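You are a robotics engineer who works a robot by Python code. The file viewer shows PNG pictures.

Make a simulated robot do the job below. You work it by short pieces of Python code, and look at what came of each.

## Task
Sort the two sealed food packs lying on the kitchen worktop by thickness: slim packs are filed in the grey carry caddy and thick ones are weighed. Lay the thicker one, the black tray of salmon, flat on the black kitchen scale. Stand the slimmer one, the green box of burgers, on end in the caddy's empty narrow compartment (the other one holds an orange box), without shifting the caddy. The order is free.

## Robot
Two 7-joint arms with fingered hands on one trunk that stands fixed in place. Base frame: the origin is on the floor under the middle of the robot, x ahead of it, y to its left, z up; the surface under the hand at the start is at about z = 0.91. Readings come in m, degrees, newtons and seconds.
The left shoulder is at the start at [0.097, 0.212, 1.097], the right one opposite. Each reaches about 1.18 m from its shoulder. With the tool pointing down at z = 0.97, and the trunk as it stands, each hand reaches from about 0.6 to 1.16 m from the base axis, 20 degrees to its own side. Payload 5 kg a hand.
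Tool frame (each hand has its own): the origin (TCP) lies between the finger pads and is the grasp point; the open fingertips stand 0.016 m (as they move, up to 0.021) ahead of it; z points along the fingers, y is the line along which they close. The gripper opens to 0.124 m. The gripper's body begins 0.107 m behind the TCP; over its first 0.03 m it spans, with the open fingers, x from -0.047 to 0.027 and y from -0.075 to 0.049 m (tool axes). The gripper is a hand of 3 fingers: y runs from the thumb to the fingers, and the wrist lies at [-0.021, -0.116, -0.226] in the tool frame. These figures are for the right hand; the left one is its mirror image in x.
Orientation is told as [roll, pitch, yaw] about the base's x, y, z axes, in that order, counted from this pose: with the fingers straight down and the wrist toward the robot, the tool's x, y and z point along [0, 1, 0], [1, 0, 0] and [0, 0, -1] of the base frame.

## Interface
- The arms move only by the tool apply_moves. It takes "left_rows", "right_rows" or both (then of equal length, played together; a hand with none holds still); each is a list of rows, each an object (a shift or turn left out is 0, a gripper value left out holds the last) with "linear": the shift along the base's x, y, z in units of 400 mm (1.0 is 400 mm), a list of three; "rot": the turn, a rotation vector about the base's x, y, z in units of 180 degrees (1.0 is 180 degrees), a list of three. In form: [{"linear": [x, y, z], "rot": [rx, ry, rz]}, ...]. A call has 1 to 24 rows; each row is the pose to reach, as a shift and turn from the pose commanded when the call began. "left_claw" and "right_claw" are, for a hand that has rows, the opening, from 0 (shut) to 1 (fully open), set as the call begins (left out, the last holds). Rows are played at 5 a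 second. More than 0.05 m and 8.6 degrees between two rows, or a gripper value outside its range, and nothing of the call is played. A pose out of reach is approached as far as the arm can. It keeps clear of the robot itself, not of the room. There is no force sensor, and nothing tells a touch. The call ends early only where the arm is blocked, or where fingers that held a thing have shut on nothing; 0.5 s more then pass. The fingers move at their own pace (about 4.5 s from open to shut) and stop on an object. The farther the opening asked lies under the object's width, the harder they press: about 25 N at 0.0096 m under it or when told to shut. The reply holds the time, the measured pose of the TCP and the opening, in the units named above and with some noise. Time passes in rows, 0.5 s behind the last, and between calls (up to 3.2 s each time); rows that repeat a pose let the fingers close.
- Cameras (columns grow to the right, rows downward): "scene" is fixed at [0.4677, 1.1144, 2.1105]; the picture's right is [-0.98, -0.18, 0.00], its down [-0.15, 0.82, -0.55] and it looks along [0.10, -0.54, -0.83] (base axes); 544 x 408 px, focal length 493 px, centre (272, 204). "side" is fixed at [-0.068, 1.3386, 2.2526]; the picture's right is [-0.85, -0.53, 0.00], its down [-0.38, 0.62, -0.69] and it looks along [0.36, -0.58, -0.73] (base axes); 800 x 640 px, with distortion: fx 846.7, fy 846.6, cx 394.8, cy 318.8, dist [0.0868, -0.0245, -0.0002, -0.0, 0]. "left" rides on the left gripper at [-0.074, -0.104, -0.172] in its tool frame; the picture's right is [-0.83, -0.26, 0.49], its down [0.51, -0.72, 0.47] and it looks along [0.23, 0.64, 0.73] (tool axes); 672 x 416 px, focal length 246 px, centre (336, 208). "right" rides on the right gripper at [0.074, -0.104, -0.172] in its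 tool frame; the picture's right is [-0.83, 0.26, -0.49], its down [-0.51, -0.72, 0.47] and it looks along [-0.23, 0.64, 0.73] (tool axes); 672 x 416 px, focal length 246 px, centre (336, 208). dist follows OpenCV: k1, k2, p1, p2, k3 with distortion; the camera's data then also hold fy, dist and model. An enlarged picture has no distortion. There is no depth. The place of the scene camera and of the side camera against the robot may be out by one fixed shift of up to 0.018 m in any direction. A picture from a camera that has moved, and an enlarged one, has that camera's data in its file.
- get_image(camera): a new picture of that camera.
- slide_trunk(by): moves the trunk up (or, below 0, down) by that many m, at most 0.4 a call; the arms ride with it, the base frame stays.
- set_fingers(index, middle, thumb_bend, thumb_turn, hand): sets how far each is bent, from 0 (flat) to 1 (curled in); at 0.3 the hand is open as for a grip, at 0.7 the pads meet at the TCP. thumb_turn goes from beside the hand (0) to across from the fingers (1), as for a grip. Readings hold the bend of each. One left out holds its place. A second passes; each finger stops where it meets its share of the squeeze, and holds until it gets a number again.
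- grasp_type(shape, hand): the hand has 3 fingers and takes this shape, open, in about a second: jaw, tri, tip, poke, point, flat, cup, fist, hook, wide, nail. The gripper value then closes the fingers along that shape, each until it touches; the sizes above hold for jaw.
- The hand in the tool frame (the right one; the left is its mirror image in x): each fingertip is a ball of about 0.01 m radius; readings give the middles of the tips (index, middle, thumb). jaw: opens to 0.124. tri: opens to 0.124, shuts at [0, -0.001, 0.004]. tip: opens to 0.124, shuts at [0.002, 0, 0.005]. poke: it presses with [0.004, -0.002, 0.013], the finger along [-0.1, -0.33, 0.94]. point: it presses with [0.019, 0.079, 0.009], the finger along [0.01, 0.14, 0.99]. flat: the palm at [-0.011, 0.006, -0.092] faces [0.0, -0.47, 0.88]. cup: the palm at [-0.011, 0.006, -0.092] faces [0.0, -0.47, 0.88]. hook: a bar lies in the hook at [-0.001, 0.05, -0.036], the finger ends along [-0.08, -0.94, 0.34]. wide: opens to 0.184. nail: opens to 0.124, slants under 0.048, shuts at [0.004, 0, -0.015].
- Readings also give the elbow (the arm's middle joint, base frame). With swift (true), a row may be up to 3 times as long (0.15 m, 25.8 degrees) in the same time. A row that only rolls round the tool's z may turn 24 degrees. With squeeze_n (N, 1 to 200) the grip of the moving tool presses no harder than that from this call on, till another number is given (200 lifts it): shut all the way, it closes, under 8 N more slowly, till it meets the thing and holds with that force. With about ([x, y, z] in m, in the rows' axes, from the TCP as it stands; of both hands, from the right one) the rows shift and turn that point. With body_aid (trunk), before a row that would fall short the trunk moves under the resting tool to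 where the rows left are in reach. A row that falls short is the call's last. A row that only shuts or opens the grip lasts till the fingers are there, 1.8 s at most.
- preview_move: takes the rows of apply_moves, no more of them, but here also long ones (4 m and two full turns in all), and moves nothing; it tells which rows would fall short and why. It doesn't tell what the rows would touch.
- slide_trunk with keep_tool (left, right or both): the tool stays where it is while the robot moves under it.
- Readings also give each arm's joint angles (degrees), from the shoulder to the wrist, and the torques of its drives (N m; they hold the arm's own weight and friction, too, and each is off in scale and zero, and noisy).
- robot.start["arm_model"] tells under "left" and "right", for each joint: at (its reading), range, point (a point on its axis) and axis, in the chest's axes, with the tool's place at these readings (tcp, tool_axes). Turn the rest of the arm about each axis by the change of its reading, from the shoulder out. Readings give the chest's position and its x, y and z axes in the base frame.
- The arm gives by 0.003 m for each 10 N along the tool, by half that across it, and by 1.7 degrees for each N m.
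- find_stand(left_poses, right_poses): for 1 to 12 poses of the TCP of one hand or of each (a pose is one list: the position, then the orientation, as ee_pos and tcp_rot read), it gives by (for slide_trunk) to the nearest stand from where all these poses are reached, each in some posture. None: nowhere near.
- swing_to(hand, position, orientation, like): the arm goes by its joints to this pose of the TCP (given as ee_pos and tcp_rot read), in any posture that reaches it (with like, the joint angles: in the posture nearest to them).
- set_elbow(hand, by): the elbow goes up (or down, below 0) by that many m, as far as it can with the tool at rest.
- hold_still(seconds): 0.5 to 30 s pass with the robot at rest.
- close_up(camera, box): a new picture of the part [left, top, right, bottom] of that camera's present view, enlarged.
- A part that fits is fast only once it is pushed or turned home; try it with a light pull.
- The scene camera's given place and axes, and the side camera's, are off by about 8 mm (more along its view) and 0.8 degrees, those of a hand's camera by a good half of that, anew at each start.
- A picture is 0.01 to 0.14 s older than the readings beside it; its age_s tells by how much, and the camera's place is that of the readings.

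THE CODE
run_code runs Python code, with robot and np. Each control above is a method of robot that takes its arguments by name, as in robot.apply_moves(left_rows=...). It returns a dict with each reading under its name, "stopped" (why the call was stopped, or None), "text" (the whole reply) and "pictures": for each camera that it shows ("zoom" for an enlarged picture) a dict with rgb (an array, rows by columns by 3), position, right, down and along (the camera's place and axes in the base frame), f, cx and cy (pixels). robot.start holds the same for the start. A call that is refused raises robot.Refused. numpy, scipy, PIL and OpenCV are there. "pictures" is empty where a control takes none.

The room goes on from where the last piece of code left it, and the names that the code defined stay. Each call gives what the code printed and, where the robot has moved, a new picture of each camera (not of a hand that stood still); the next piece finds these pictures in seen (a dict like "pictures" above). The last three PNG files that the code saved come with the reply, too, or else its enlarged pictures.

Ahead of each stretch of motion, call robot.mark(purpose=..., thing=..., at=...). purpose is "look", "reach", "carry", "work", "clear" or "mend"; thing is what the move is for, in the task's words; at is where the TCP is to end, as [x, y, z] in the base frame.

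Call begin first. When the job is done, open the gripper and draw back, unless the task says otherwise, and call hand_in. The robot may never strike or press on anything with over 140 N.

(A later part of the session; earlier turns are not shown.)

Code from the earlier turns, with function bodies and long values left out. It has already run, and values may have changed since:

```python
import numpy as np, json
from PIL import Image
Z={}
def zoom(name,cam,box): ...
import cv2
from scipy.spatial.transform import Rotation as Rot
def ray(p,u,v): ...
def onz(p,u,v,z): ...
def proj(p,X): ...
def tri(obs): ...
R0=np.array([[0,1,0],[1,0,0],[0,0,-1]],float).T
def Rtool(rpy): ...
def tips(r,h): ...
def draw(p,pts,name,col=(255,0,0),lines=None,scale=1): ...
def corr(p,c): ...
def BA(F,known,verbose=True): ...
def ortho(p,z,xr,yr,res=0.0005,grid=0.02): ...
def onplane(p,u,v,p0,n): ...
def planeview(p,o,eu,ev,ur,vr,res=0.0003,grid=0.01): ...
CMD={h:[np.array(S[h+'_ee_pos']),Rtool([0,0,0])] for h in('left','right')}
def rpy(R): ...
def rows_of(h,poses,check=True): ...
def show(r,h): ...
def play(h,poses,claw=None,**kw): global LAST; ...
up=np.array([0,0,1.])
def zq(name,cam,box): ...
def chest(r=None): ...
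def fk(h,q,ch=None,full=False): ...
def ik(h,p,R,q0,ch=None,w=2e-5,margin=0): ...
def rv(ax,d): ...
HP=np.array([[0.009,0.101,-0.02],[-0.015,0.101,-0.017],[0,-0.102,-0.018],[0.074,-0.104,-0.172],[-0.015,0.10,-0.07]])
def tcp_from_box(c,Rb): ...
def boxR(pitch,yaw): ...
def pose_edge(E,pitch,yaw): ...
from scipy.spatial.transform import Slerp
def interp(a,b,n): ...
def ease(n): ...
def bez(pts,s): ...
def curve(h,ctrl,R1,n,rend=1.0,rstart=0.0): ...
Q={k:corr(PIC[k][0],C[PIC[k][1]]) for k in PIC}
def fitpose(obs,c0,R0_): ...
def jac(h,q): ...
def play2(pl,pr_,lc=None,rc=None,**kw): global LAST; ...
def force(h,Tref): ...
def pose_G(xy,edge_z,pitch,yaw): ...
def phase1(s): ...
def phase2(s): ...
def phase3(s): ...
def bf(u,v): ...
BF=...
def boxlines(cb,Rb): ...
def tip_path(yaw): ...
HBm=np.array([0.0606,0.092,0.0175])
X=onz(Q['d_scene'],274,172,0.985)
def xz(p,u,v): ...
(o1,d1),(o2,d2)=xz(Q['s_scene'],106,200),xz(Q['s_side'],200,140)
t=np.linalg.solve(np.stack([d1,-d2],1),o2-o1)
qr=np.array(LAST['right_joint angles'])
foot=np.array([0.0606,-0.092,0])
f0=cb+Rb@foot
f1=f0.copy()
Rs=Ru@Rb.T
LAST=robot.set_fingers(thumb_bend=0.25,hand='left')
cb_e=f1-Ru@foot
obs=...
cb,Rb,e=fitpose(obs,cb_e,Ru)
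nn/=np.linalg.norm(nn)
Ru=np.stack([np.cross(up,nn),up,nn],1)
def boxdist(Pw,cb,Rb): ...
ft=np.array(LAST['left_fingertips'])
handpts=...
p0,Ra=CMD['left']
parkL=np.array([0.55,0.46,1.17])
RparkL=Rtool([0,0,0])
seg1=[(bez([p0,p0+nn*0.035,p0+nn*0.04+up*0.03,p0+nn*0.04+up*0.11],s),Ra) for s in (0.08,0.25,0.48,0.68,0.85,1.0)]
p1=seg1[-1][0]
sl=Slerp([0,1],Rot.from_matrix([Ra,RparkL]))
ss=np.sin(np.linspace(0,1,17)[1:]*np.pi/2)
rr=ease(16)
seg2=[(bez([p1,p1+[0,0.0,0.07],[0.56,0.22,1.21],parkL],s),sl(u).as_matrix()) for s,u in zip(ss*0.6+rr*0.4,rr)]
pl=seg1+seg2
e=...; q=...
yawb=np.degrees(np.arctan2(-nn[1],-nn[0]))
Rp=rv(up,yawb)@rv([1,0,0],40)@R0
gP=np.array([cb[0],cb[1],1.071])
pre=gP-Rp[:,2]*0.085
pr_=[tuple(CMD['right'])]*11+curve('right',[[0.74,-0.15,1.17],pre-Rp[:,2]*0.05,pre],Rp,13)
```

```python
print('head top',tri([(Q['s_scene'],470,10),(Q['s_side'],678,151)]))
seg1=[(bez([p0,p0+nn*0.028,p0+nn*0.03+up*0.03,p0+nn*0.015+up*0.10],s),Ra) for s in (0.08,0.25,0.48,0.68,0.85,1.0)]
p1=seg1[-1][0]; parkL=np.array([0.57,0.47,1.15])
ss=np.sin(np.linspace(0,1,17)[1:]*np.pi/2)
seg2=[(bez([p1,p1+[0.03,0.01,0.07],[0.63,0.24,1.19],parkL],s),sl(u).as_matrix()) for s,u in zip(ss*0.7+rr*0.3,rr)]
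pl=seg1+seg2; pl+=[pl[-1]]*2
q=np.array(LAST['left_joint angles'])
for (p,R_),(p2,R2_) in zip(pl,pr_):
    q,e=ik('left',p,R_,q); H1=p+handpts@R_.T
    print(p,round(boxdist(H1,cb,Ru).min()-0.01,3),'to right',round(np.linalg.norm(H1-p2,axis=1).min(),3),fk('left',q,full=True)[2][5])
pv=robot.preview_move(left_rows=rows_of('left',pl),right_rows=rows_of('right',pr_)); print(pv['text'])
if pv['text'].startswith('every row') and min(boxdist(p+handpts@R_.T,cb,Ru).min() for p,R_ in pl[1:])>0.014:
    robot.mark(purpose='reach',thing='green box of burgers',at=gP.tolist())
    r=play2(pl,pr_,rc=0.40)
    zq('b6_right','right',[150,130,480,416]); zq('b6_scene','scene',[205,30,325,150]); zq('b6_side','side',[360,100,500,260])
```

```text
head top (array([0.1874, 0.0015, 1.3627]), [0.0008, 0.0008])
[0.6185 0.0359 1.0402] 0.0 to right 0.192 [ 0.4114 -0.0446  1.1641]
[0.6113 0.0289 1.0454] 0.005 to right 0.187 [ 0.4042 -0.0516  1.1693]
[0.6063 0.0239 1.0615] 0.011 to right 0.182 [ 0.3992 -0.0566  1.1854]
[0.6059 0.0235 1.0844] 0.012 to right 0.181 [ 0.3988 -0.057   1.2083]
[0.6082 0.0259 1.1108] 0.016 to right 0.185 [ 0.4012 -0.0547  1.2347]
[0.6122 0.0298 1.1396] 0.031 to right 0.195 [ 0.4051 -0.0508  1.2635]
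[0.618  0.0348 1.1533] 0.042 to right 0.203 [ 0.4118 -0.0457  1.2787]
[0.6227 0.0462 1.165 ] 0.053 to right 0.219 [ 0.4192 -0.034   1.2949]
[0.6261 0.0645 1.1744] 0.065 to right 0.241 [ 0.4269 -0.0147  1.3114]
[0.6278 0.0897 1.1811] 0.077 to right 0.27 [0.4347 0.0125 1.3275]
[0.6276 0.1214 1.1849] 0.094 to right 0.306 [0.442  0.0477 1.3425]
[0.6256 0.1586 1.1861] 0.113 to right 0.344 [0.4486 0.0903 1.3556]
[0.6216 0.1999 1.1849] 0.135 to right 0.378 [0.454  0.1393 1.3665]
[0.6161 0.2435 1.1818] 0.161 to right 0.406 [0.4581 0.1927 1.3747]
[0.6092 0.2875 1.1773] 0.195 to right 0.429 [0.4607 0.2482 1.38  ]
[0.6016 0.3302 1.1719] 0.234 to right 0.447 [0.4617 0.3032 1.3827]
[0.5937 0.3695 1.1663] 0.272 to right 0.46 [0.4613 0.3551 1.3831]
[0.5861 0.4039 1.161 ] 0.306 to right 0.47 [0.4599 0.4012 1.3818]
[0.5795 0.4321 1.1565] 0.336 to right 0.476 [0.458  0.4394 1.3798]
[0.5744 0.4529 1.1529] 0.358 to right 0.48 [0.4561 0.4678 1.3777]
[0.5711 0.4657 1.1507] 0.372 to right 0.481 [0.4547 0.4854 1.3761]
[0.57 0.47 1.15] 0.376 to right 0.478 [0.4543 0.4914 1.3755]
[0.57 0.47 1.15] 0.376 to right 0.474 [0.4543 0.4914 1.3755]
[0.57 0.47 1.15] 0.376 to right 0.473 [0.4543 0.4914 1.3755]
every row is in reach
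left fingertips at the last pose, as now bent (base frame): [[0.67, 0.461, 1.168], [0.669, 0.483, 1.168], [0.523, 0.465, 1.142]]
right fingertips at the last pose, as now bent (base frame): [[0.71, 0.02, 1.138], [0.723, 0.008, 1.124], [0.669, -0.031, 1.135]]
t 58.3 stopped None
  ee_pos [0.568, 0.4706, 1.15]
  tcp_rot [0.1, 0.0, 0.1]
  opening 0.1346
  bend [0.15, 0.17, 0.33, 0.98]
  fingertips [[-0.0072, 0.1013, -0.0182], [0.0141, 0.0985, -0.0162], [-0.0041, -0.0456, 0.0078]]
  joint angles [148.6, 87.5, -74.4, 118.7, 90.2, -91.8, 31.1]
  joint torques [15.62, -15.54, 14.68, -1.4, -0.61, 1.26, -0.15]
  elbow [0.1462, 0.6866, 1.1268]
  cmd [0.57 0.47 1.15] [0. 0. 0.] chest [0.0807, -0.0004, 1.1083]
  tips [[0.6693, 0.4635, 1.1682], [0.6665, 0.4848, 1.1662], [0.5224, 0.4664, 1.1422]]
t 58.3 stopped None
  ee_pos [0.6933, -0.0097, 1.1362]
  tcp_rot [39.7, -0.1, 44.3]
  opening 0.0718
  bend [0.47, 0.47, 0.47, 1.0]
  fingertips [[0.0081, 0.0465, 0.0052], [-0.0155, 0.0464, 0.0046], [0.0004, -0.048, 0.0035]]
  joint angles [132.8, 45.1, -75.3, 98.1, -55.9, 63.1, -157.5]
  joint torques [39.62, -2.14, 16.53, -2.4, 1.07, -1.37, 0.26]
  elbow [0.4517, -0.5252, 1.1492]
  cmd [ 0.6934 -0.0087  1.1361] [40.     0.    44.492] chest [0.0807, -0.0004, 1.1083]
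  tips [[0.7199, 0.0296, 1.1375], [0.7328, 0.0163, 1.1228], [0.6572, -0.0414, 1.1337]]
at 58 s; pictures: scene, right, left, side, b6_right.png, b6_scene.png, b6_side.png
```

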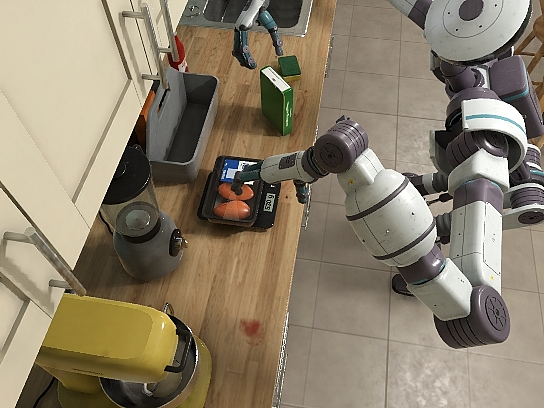

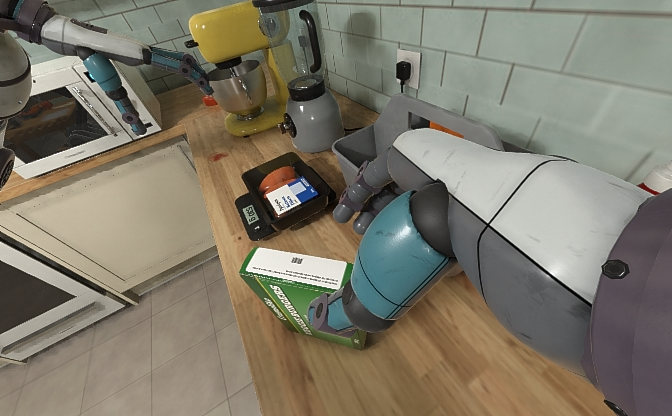

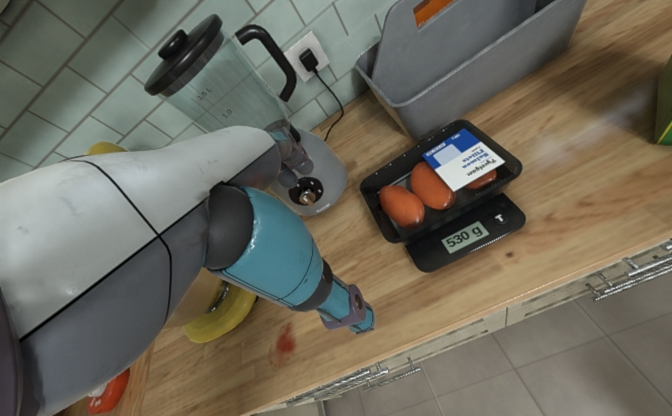

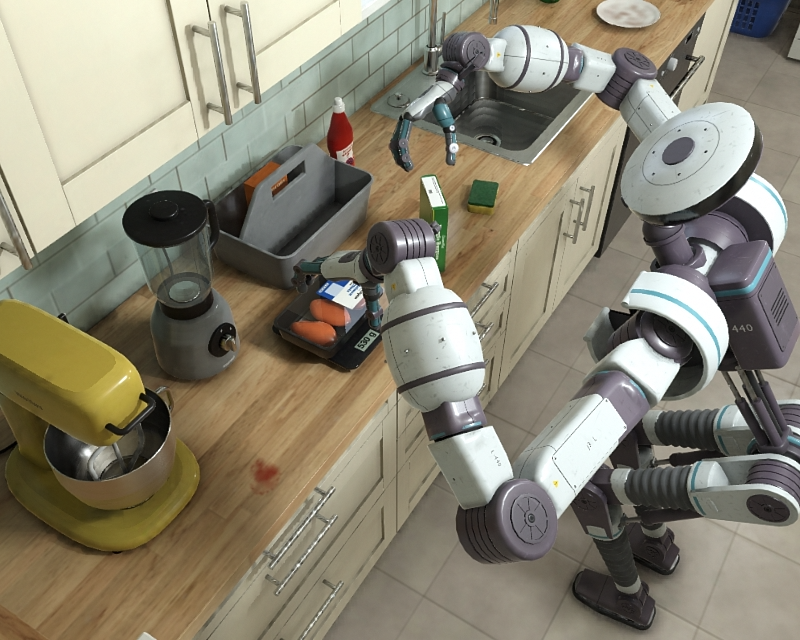

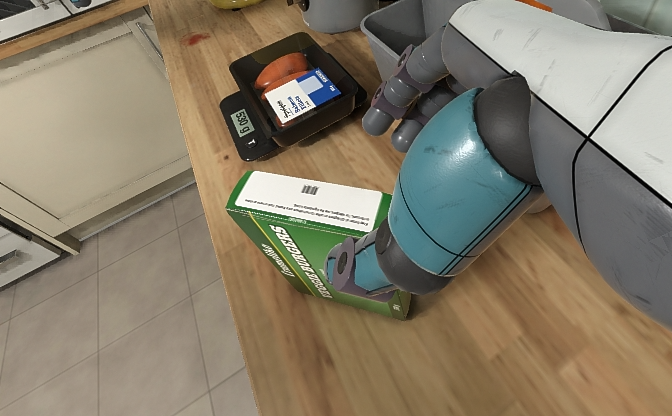

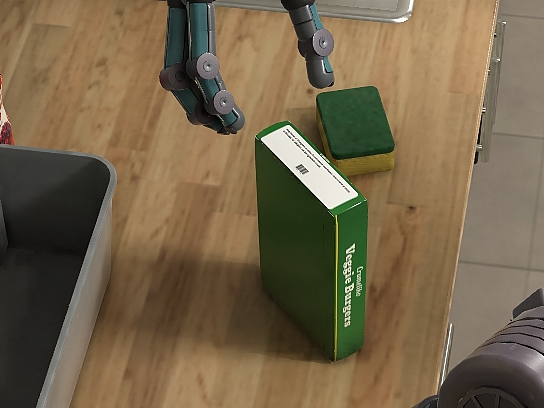

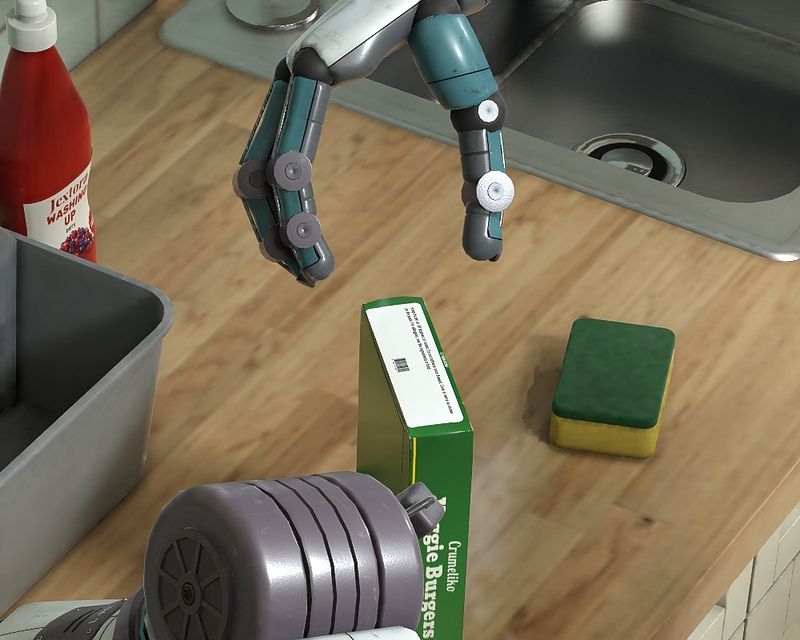

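```python
obs=[(Q['b6_scene'],np.array(s)*HBm,uv) for s,uv in [((1,1,-1),(255,137)),((1,1,1),(287,121)),((-1,1,-1),(336,216)),((-1,1,1),(367,199)),((-1,-1,-1),(334,362)),((1,-1,-1),(262,286))]]
obs+=[(Q['b6_side'],np.array(s)*HBm,uv) for s,uv in [((1,1,-1),(361,304)),((1,1,1),(422,297)),((-1,1,-1),(410,438)),((-1,1,1),(473,430))]]
obs+=[(Q['b6_right'],np.array(s)*HBm,uv) for s,uv in [((-1,1,1),(224,208)),((-1,1,-1),(247,170)),((1,-1,1),(404,320))]]
cb,Rb,e=fitpose(obs,cb,Ru); print(cb,e);print(Rb)
nn=Rb[:,2].copy();nn[2]=0;nn/=np.linalg.norm(nn); Ru=np.stack([np.cross(up,nn),up,nn],1)
yawb=np.degrees(np.arctan2(-nn[1],-nn[0])); print('yaw',yawb)
Rp=rv(up,yawb)@rv([1,0,0],40)@R0
gP=cb+Rb[:,1]*0.06; gP[2]=1.066; print(gP)
if np.linalg.norm(gP[:2]-[0.655,0.030])<0.008:
    robot.mark(purpose='reach',thing='green box of burgers',at=gP.tolist())
    r=play('right',curve('right',[gP-Rp[:,2]*0.04,gP],Rp,6),claw=0.33)
    r=play('right',[(gP,Rp)],claw=0.0)
    print((tips(LAST,'right')-cb)@Ru)
    zq('b7_side','side',[360,120,500,280]); zq('b7_scene','scene',[205,30,325,150])
```

```text
[0.6542 0.0313 1.0059] 1.822391695167937
[[ 0.6947  0.0132 -0.7192]
 [-0.7191 -0.009  -0.6948]
 [-0.0157  0.9999  0.0032]]
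yaw 44.011300448676586
[0.655  0.0307 1.066 ]
t 59.9 stopped None
  ee_pos [0.6542, 0.0309, 1.0658]
  tcp_rot [39.7, 0.0, 44.3]
  opening 0.0601
  bend [0.51, 0.51, 0.51, 1.0]
  fingertips [[0.0081, 0.0399, 0.0049], [-0.015, 0.0397, 0.0046], [0.0003, -0.041, 0.0048]]
  joint angles [129.1, 45.8, -78.6, 107.4, -62.0, 54.6, -152.6]
  joint torques [38.57, -1.36, 16.72, -1.95, 0.83, -1.43, 0.29]
  elbow [0.4544, -0.5305, 1.1258]
  cmd [0.655  0.0307 1.066 ] [40.      0.     44.0113] chest [0.0809, -0.0007, 1.1084]
t 61.9 stopped None
  ee_pos [0.6546, 0.0308, 1.0656]
  tcp_rot [39.7, -0.1, 44.3]
  opening 0.0299
  bend [0.61, 0.61, 0.6, 1.0]
  fingertips [[0.0095, 0.024, 0.0045], [-0.0159, 0.0234, 0.005], [0.001, -0.0258, 0.0029]]
  joint angles [129.1, 45.8, -78.6, 107.4, -62.1, 54.5, -152.6]
  joint torques [39.49, -0.75, 17.09, -2.14, 1.06, -1.47, 0.38]
  elbow [0.4544, -0.5305, 1.1258]
  cmd [0.655  0.0307 1.066 ] [40.      0.     44.0113] chest [0.081, -0.0007, 1.1084]
[[-0.0097  0.0623 -0.0239]
 [ 0.0095  0.0457 -0.0234]
 [-0.0019  0.058   0.0259]]
at 62 s; pictures: scene, right, side, b7_side.png, b7_scene.png
```

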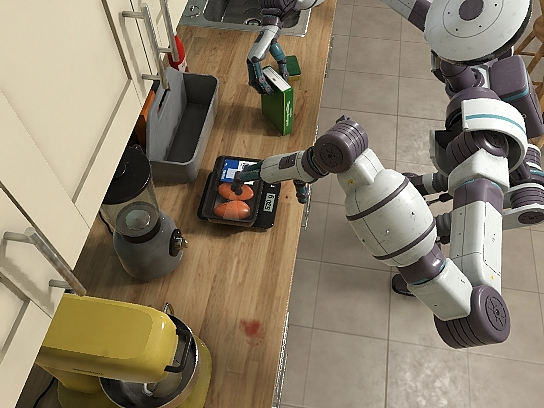

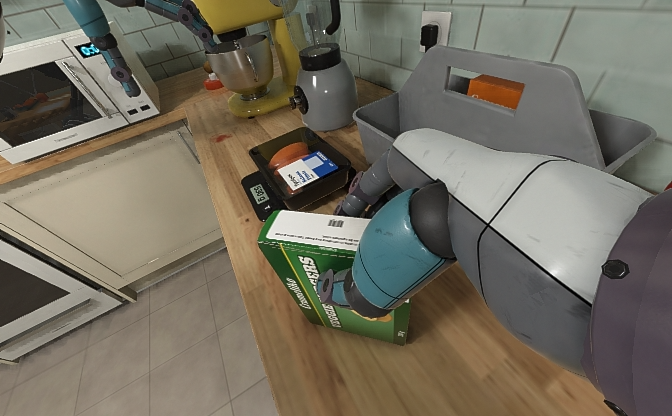

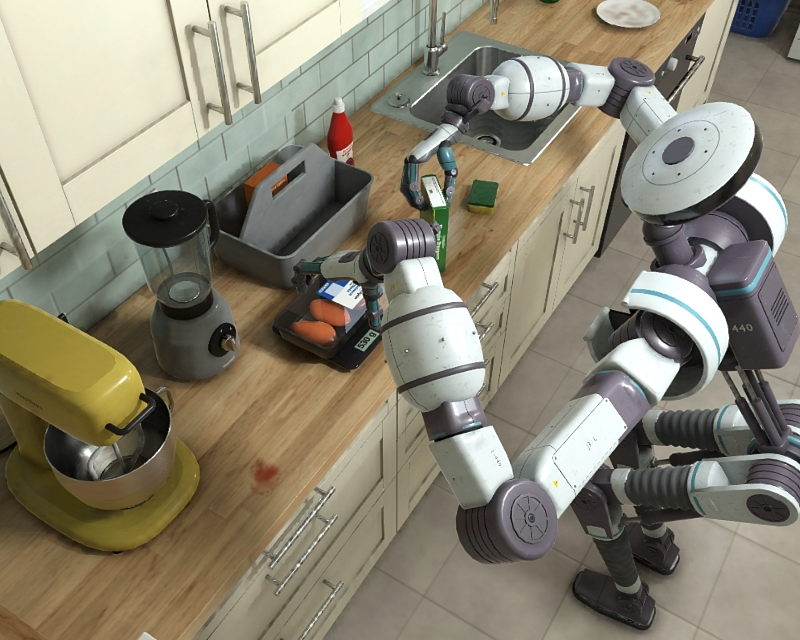

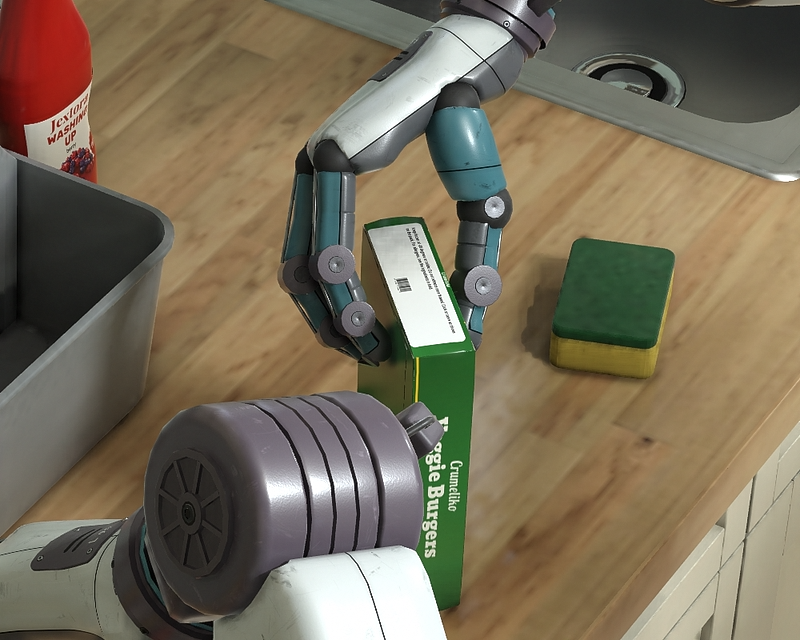

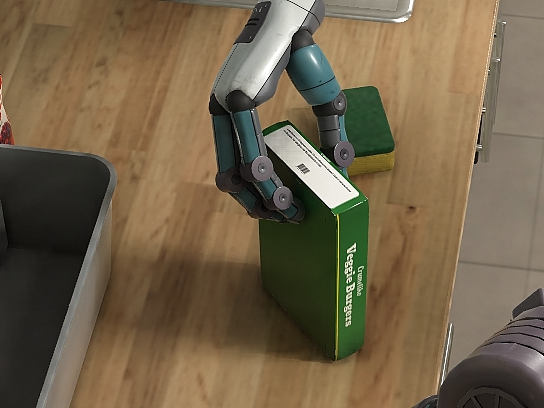

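```python
pm,Rm=np.array(LAST['right_ee_pos']),Rtool(LAST['right_tcp_rot'])
box_in=(Rm.T@(cb-pm),Rm.T@Rb)
im0=seen['right']['rgb'].copy()
Rq=rv([1,0,0],40)@R0
goal=np.array([0.885,0.095,1.069])
robot.mark(purpose='carry',thing='green box of burgers',at=goal.tolist())
r=play('right',curve('right',[gP+up*0.10,[0.72,0.07,1.205],[0.795,0.09,1.205]],Rq,15,rstart=0.08))
pm,Rm=np.array(LAST['right_ee_pos']),Rtool(LAST['right_tcp_rot'])
ce,Re=pm+Rm@box_in[0],Rm@box_in[1]
zq('b8_side','side',[300,70,440,250]); zq('b8_scene','scene',[160,15,290,150])
draw(Q['b8_side'],[], 'b8_side',lines=boxlines(ce,Re)); draw(Q['b8_scene'],[], 'b8_scene',lines=boxlines(ce,Re),scale=2)
Image.fromarray(np.hstack([im0[190:360,240:430],r['pictures']['right']['rgb'][190:360,240:430]]) if 'right' in r['pictures'] else im0).resize((1140,510)).save('o1.png')
```

```text
t 65.2 stopped None
  ee_pos [0.7956, 0.09, 1.2064]
  tcp_rot [40.3, -0.3, -0.1]
  opening 0.0294
  bend [0.61, 0.6, 0.6, 1.0]
  fingertips [[0.0095, 0.024, 0.0045], [-0.0144, 0.0254, 0.0045], [-0.0008, -0.0268, 0.0044]]
  joint angles [150.7, 34.5, -90.6, 98.4, -92.5, 53.2, -93.8]
  joint torques [42.71, -2.48, 17.79, -7.44, -0.69, -1.99, 0.34]
  elbow [0.4717, -0.4513, 1.2697]
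  cmd [0.795 0.09  1.205] [40.  0.  0.] chest [0.0812, -0.0008, 1.1086]
at 65 s; pictures: scene, right, side, b8_side.png, b8_scene.png, o1.png
```

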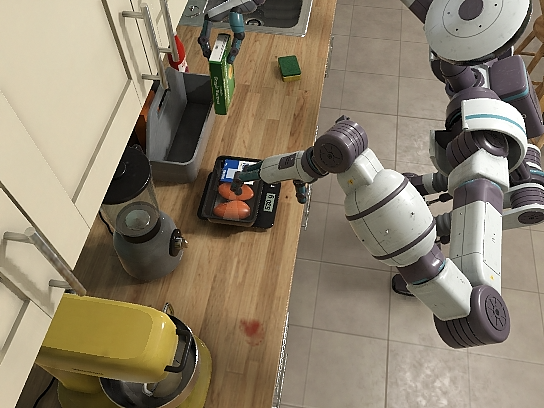

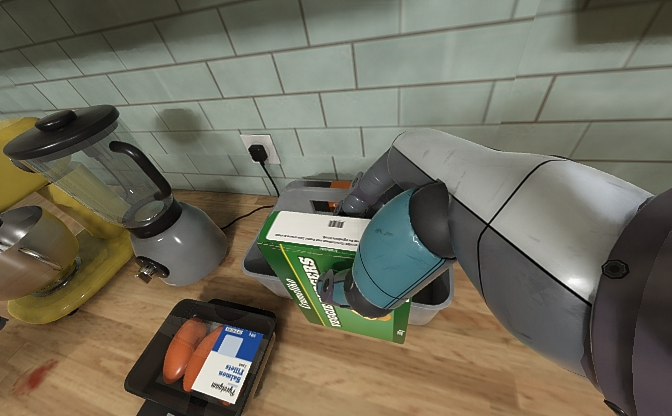

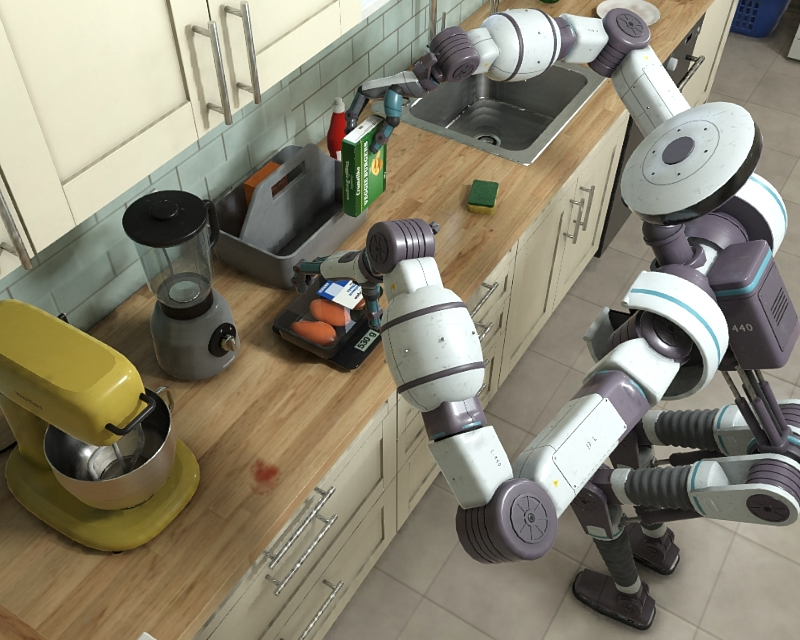

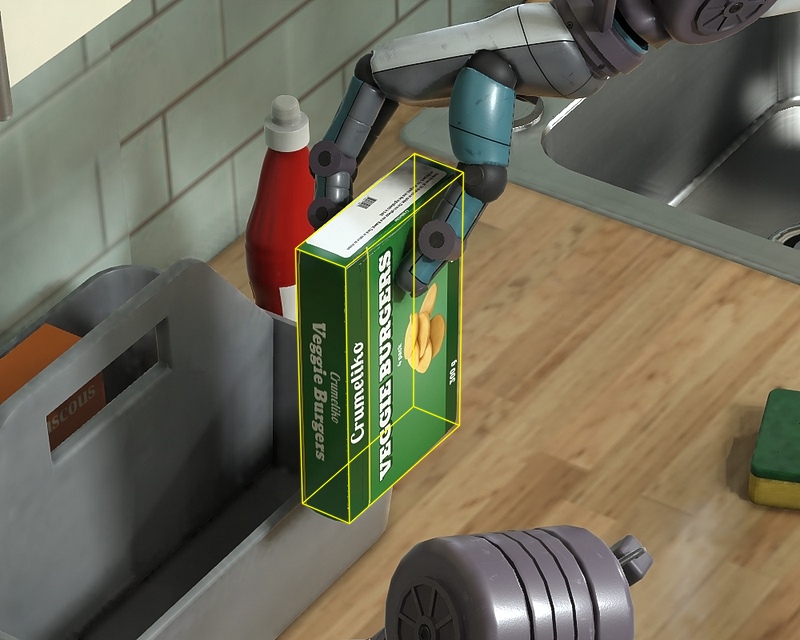

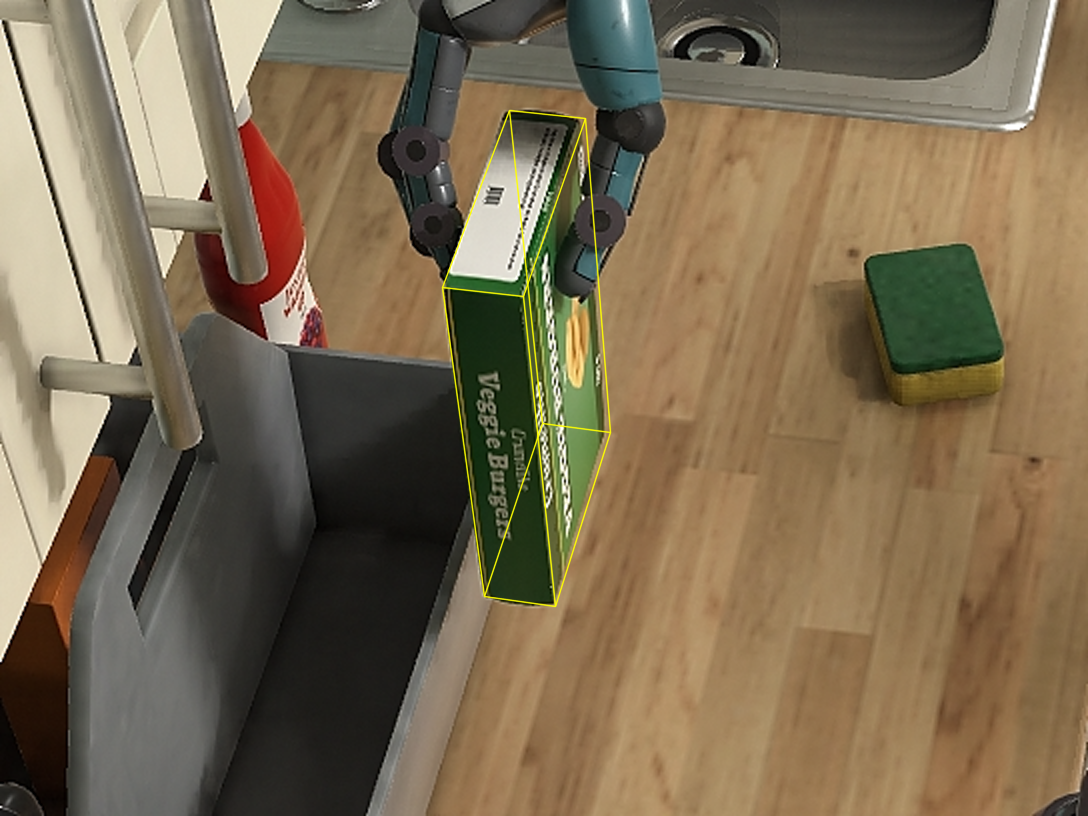

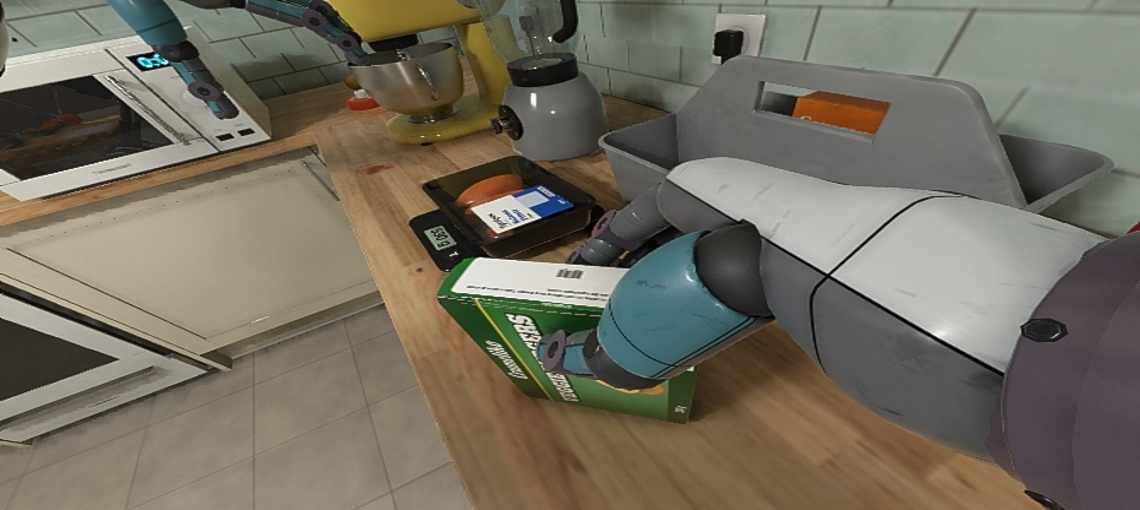

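```python
X=onz(Q['b8_scene'],189,77.5,1.231); pipx=X[0]-pm[0]; print('finger bulge',pipx, 'box axis',Re[:,1],'centre',ce)
gx=min(0.889,0.9645-pipx-0.010); print(gx)
goal=np.array([gx,0.095,1.0695])
robot.mark(purpose='carry',thing='green box of burgers',at=goal.tolist())
p0=CMD['right'][0]
top=np.array([gx,0.095,1.185])
seg1=[bez([p0,[gx-0.01,0.095,1.212],[gx,0.095,1.212],top],s) for s in (0.04,0.14,0.28,0.44,0.62,0.82,1.0)]
seg2=[top+(goal-top)*s for s in (0.15,0.32,0.49,0.64,0.77,0.87,0.935,0.97,0.99,1.0)]
print(np.array(seg1))
if gx>0.882:
    r=play('right',[(p,Rq) for p in seg1+seg2])
    pm,Rm=np.array(LAST['right_ee_pos']),Rtool(LAST['right_tcp_rot'])
    ce,Re=pm+Rm@box_in[0],Rm@box_in[1]
    zq('b9_side','side',[200,130,385,300]); zq('b9_scene','scene',[115,50,245,200])
    draw(Q['b9_side'],[], 'b9_side',lines=boxlines(ce,Re)); draw(Q['b9_scene'],[], 'b9_scene',lines=boxlines(ce,Re),scale=2)
```

```text
finger bulge 0.07062017724205638 box axis [-0.0004 -0.0262  0.9997] centre [0.7959 0.0912 1.1468]
0.8838798227579436
[[0.8041 0.0906 1.2058]
 [0.8242 0.0918 1.2075]
 [0.8464 0.0931 1.2088]
 [0.8641 0.0941 1.2085]
 [0.8763 0.0947 1.2052]
 [0.8826 0.095  1.1971]
 [0.8839 0.095  1.185 ]]
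t 68.8 stopped None
  ee_pos [0.8847, 0.0944, 1.0708]
  tcp_rot [40.2, -0.2, 0.0]
  opening 0.0294
  bend [0.61, 0.61, 0.6, 1.0]
  fingertips [[0.0095, 0.024, 0.0045], [-0.0149, 0.0243, 0.0055], [0.0013, -0.0261, 0.003]]
  joint angles [140.5, 31.0, -95.2, 90.5, -99.0, 43.5, -97.9]
  joint torques [46.94, -1.27, 18.58, -4.13, -0.46, -1.9, 0.42]
  elbow [0.5099, -0.4285, 1.203]
  cmd [0.8839 0.095  1.0695] [40.  0.  0.] chest [0.0806, -0.0003, 1.1072]
at 69 s; pictures: scene, right, side, b9_side.png, b9_scene.png
```

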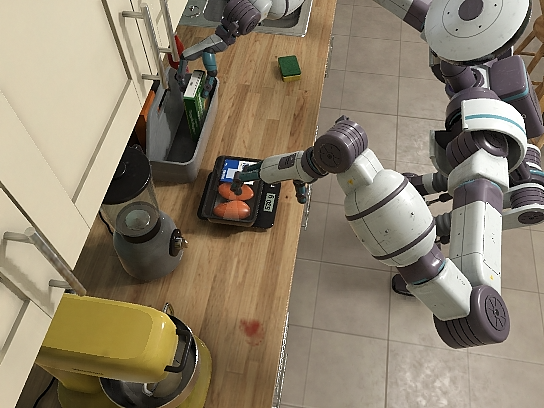

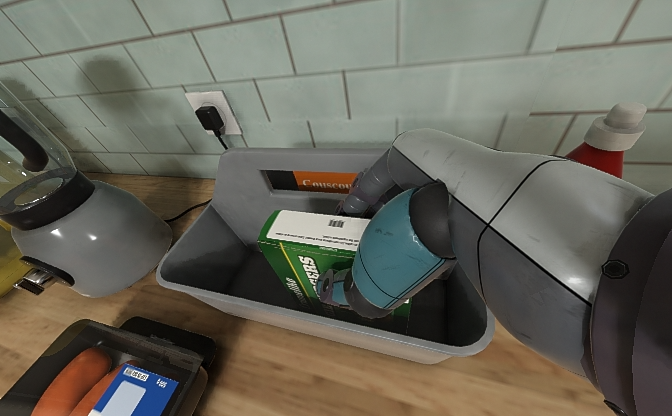

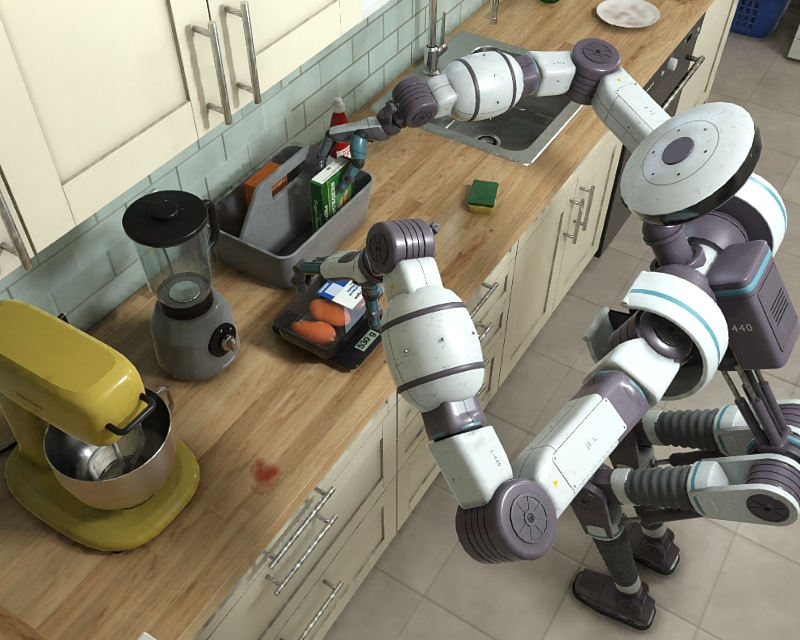

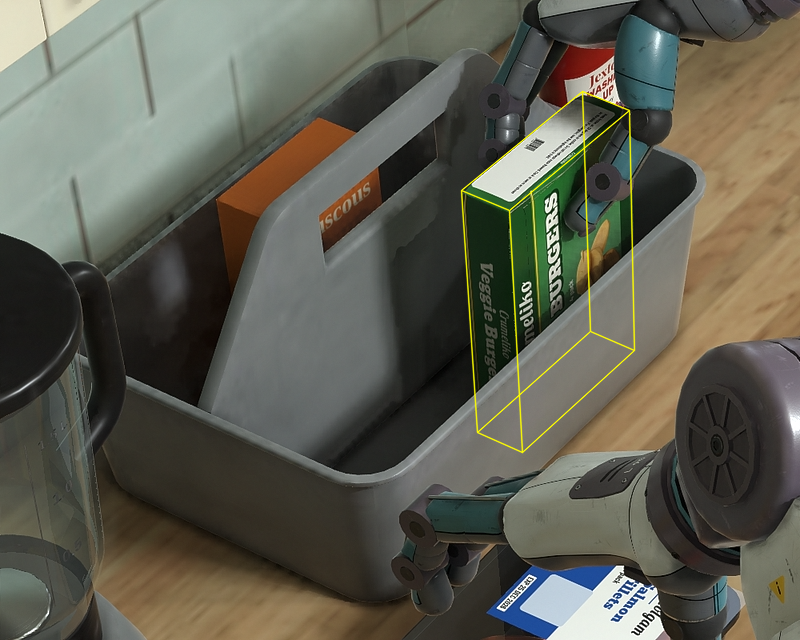

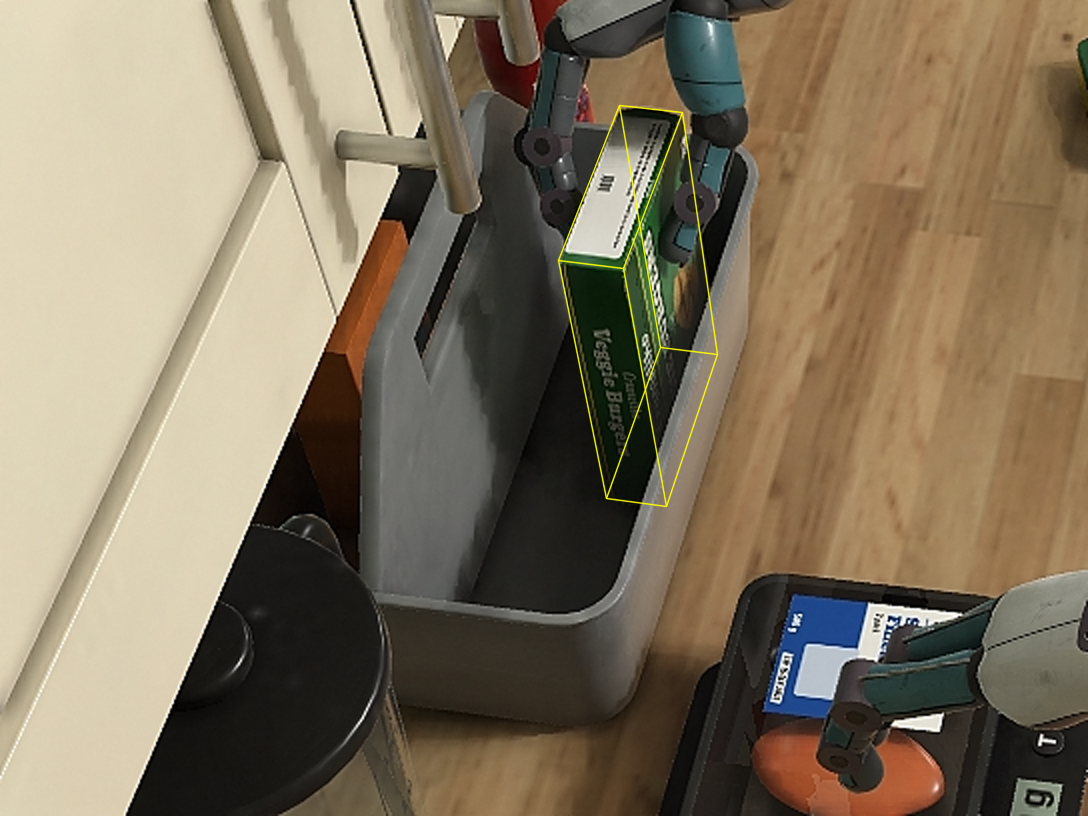

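```python
goal=goal+[0,0,-0.0032]; Rq2=rv([1,0,0],39.5)@R0
robot.mark(purpose='carry',thing='green box of burgers',at=goal.tolist())
r=play('right',curve('right',[goal],Rq2,2))
robot.mark(purpose='clear',thing='green box of burgers',at=goal.tolist())
r=play('right',[(goal,Rq2)],claw=0.285)
zq('b10_side','side',[200,130,385,300]); zq('b10_scene','scene',[160,45,240,150])
draw(Q['b10_side'],[], 'b10_side',lines=boxlines(ce-[0,0,0.002],Re)); draw(Q['b10_scene'],tips(LAST,'right'), 'b10_scene',lines=boxlines(ce-[0,0,0.002],Re),scale=2)
```

```text
t 69.5 stopped None
  ee_pos [0.8838, 0.0946, 1.0688]
  tcp_rot [39.8, -0.3, 0.0]
  opening 0.0294
  bend [0.61, 0.61, 0.6, 1.0]
  fingertips [[0.0095, 0.024, 0.0045], [-0.0149, 0.0243, 0.0055], [0.0013, -0.0261, 0.003]]
  joint angles [140.5, 30.9, -95.4, 90.5, -99.3, 43.6, -98.0]
  joint torques [42.46, -2.5, 15.83, -3.65, -0.32, -0.85, 0.21]
  elbow [0.5115, -0.4256, 1.2032]
  cmd [0.8839 0.095  1.0663] [39.5  0.   0. ] chest [0.08, 0.0004, 1.1088]
t 70.9 stopped None
  ee_pos [0.8842, 0.095, 1.0683]
  tcp_rot [39.6, -0.2, -0.1]
  opening 0.0526
  bend [0.53, 0.53, 0.53, 1.0]
  fingertips [[0.0087, 0.0356, 0.005], [-0.0153, 0.036, 0.0049], [0.0002, -0.0373, 0.003]]
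  joint angles [140.4, 30.9, -95.4, 90.5, -99.4, 43.6, -97.9]
  joint torques [45.76, -1.39, 17.62, -3.93, -0.38, -1.34, 0.26]
  elbow [0.5115, -0.4256, 1.2032]
  cmd [0.8839 0.095  1.0663] [39.5  0.   0. ] chest [0.0802, 0.0004, 1.1087]
at 71 s; pictures: scene, right, side, b10_side.png, b10_scene.png
```

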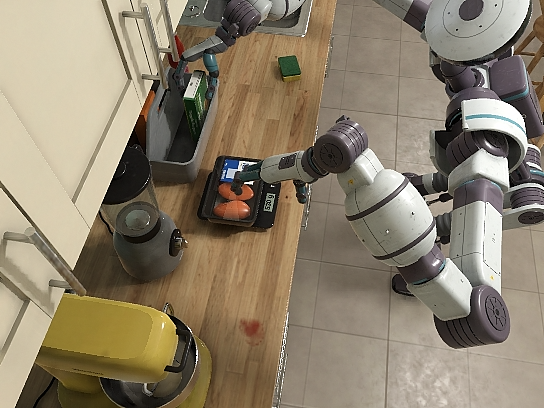

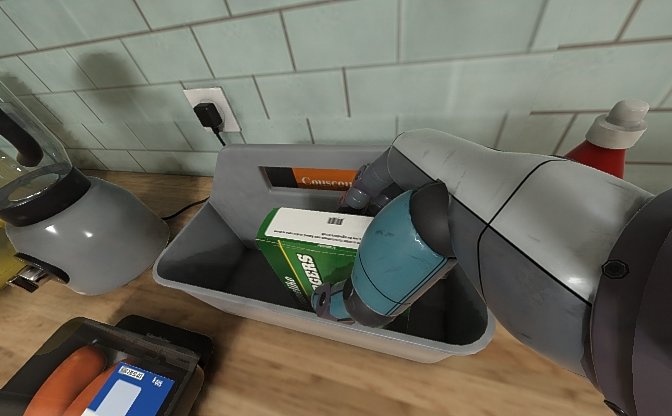

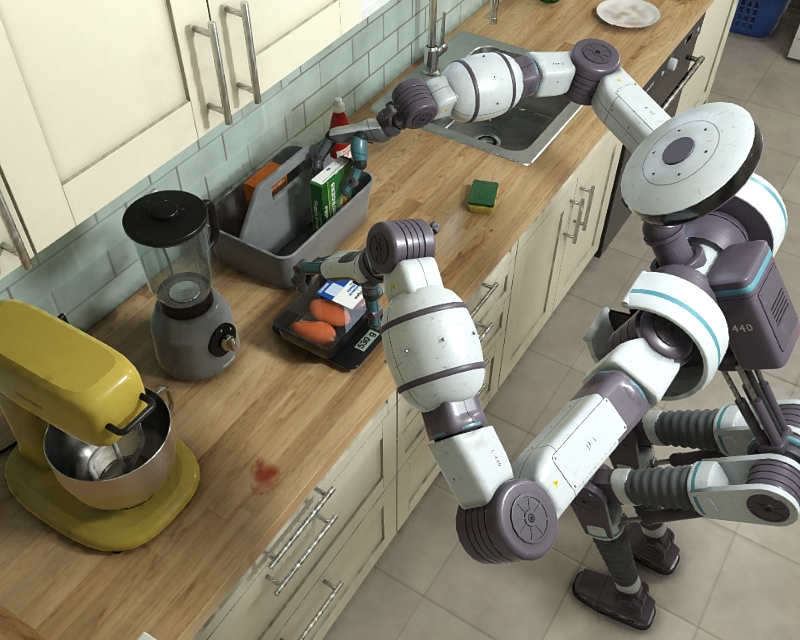

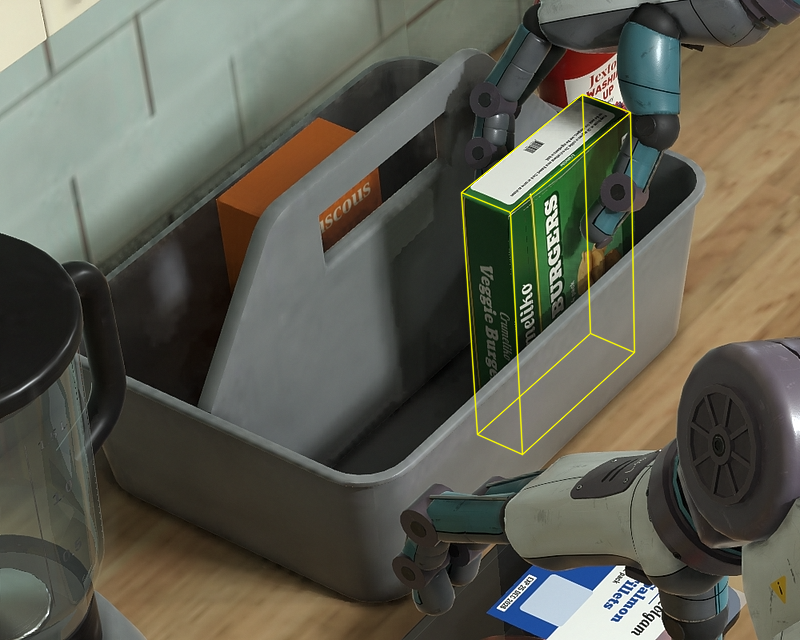

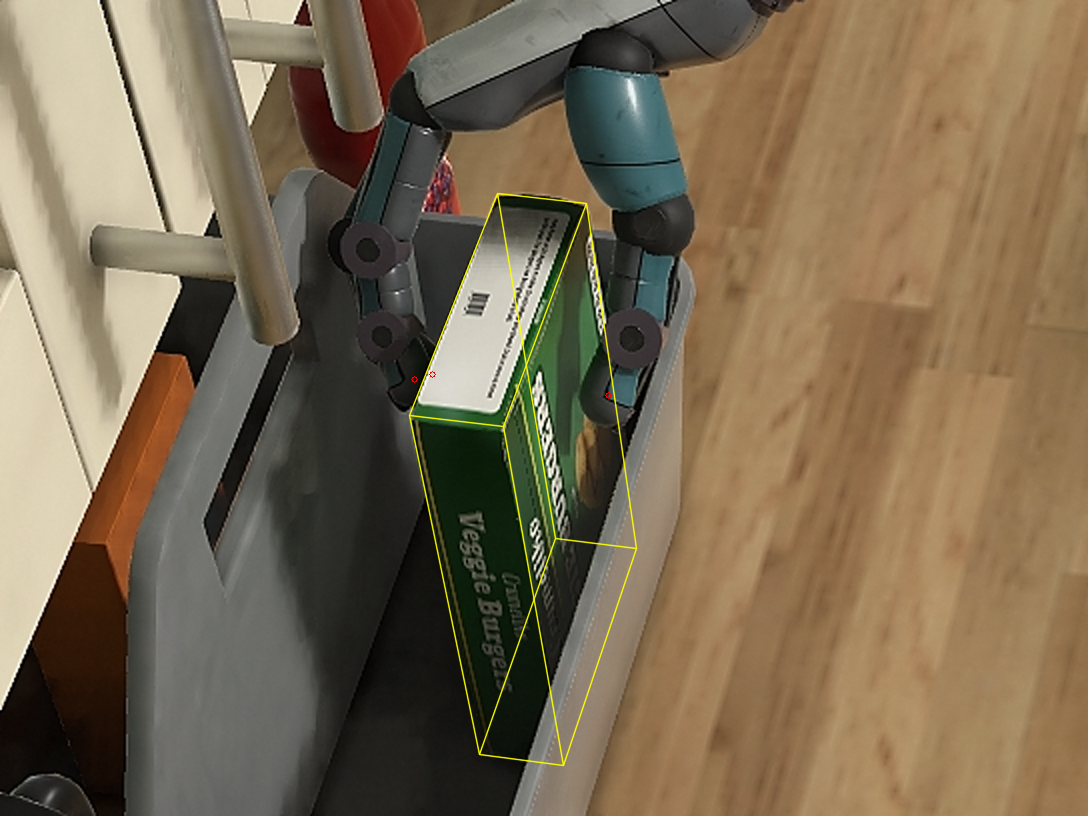

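```python
endR=np.array([0.70,-0.10,1.19])
robot.mark(purpose='clear',thing='green box of burgers',at=endR.tolist())
r=play('right',curve('right',[goal+[0,-0.02,0.06],goal+[0,-0.03,0.085],goal+[-0.01,-0.04,0.095]],Rq2,6))
if r['stopped'] is None:
    r=play('right',curve('right',[[0.82,0.02,1.19],endR],rv([1,0,0],25)@R0,10),claw=0.68)
zq('f_side','side',[200,130,385,300]); zq('f_scene','scene',[115,50,245,200]); zq('f_scale','scene',[185,140,295,245])
print('caddy change side',np.abs(Z['f_side']['rgb'][380:600,100:420].astype(int)-Z['caddy_side']['rgb'][380:600,100:420]).mean())
g=lambda a:cv2.cvtColor(np.ascontiguousarray(a),cv2.COLOR_RGB2GRAY).astype(np.float32)
print('shift px',cv2.phaseCorrelate(g(Z['f_side']['rgb'][40:480,100:440]),g(Z['caddy_side']['rgb'][40:480,100:440])))
```

```text
t 72.5 stopped None
  ee_pos [0.8746, 0.0547, 1.1619]
  tcp_rot [39.6, -0.3, -0.1]
  opening 0.0527
  bend [0.53, 0.53, 0.53, 1.0]
  fingertips [[0.0087, 0.0356, 0.005], [-0.0153, 0.036, 0.0049], [0.0002, -0.0373, 0.003]]
  joint angles [145.6, 33.9, -91.7, 89.1, -90.4, 49.7, -104.9]
  joint torques [43.54, -3.27, 17.02, -5.07, -0.19, -1.36, 0.24]
  elbow [0.4911, -0.4486, 1.2385]
  cmd [0.8739 0.055  1.1613] [39.5  0.   0. ] chest [0.0802, 0.0004, 1.1087]
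t 74.9 stopped None
  ee_pos [0.7021, -0.1008, 1.1906]
  tcp_rot [25.3, -0.2, -0.1]
  opening 0.1244
  bend [0.3, 0.3, 0.3, 0.97]
  fingertips [[0.0077, 0.0724, 0.0037], [-0.0157, 0.0725, 0.0049], [0.0008, -0.0728, 0.0024]]
  joint angles [151.3, 53.8, -83.8, 113.3, -89.2, 71.4, -106.9]
  joint torques [32.04, -8.06, 14.46, -6.96, -0.58, -1.12, 0.29]
  elbow [0.3754, -0.5748, 1.2334]
  cmd [ 0.7  -0.1   1.19] [25.  0.  0.] chest [0.0802, 0.0002, 1.1086]
caddy change side 4.594166666666666
shift px ((0.005532133904836201, 0.01707361692766085), 0.9173211074640721)
at 75 s; pictures: scene, right, side, f_side.png, f_scene.png, f_scale.png
```

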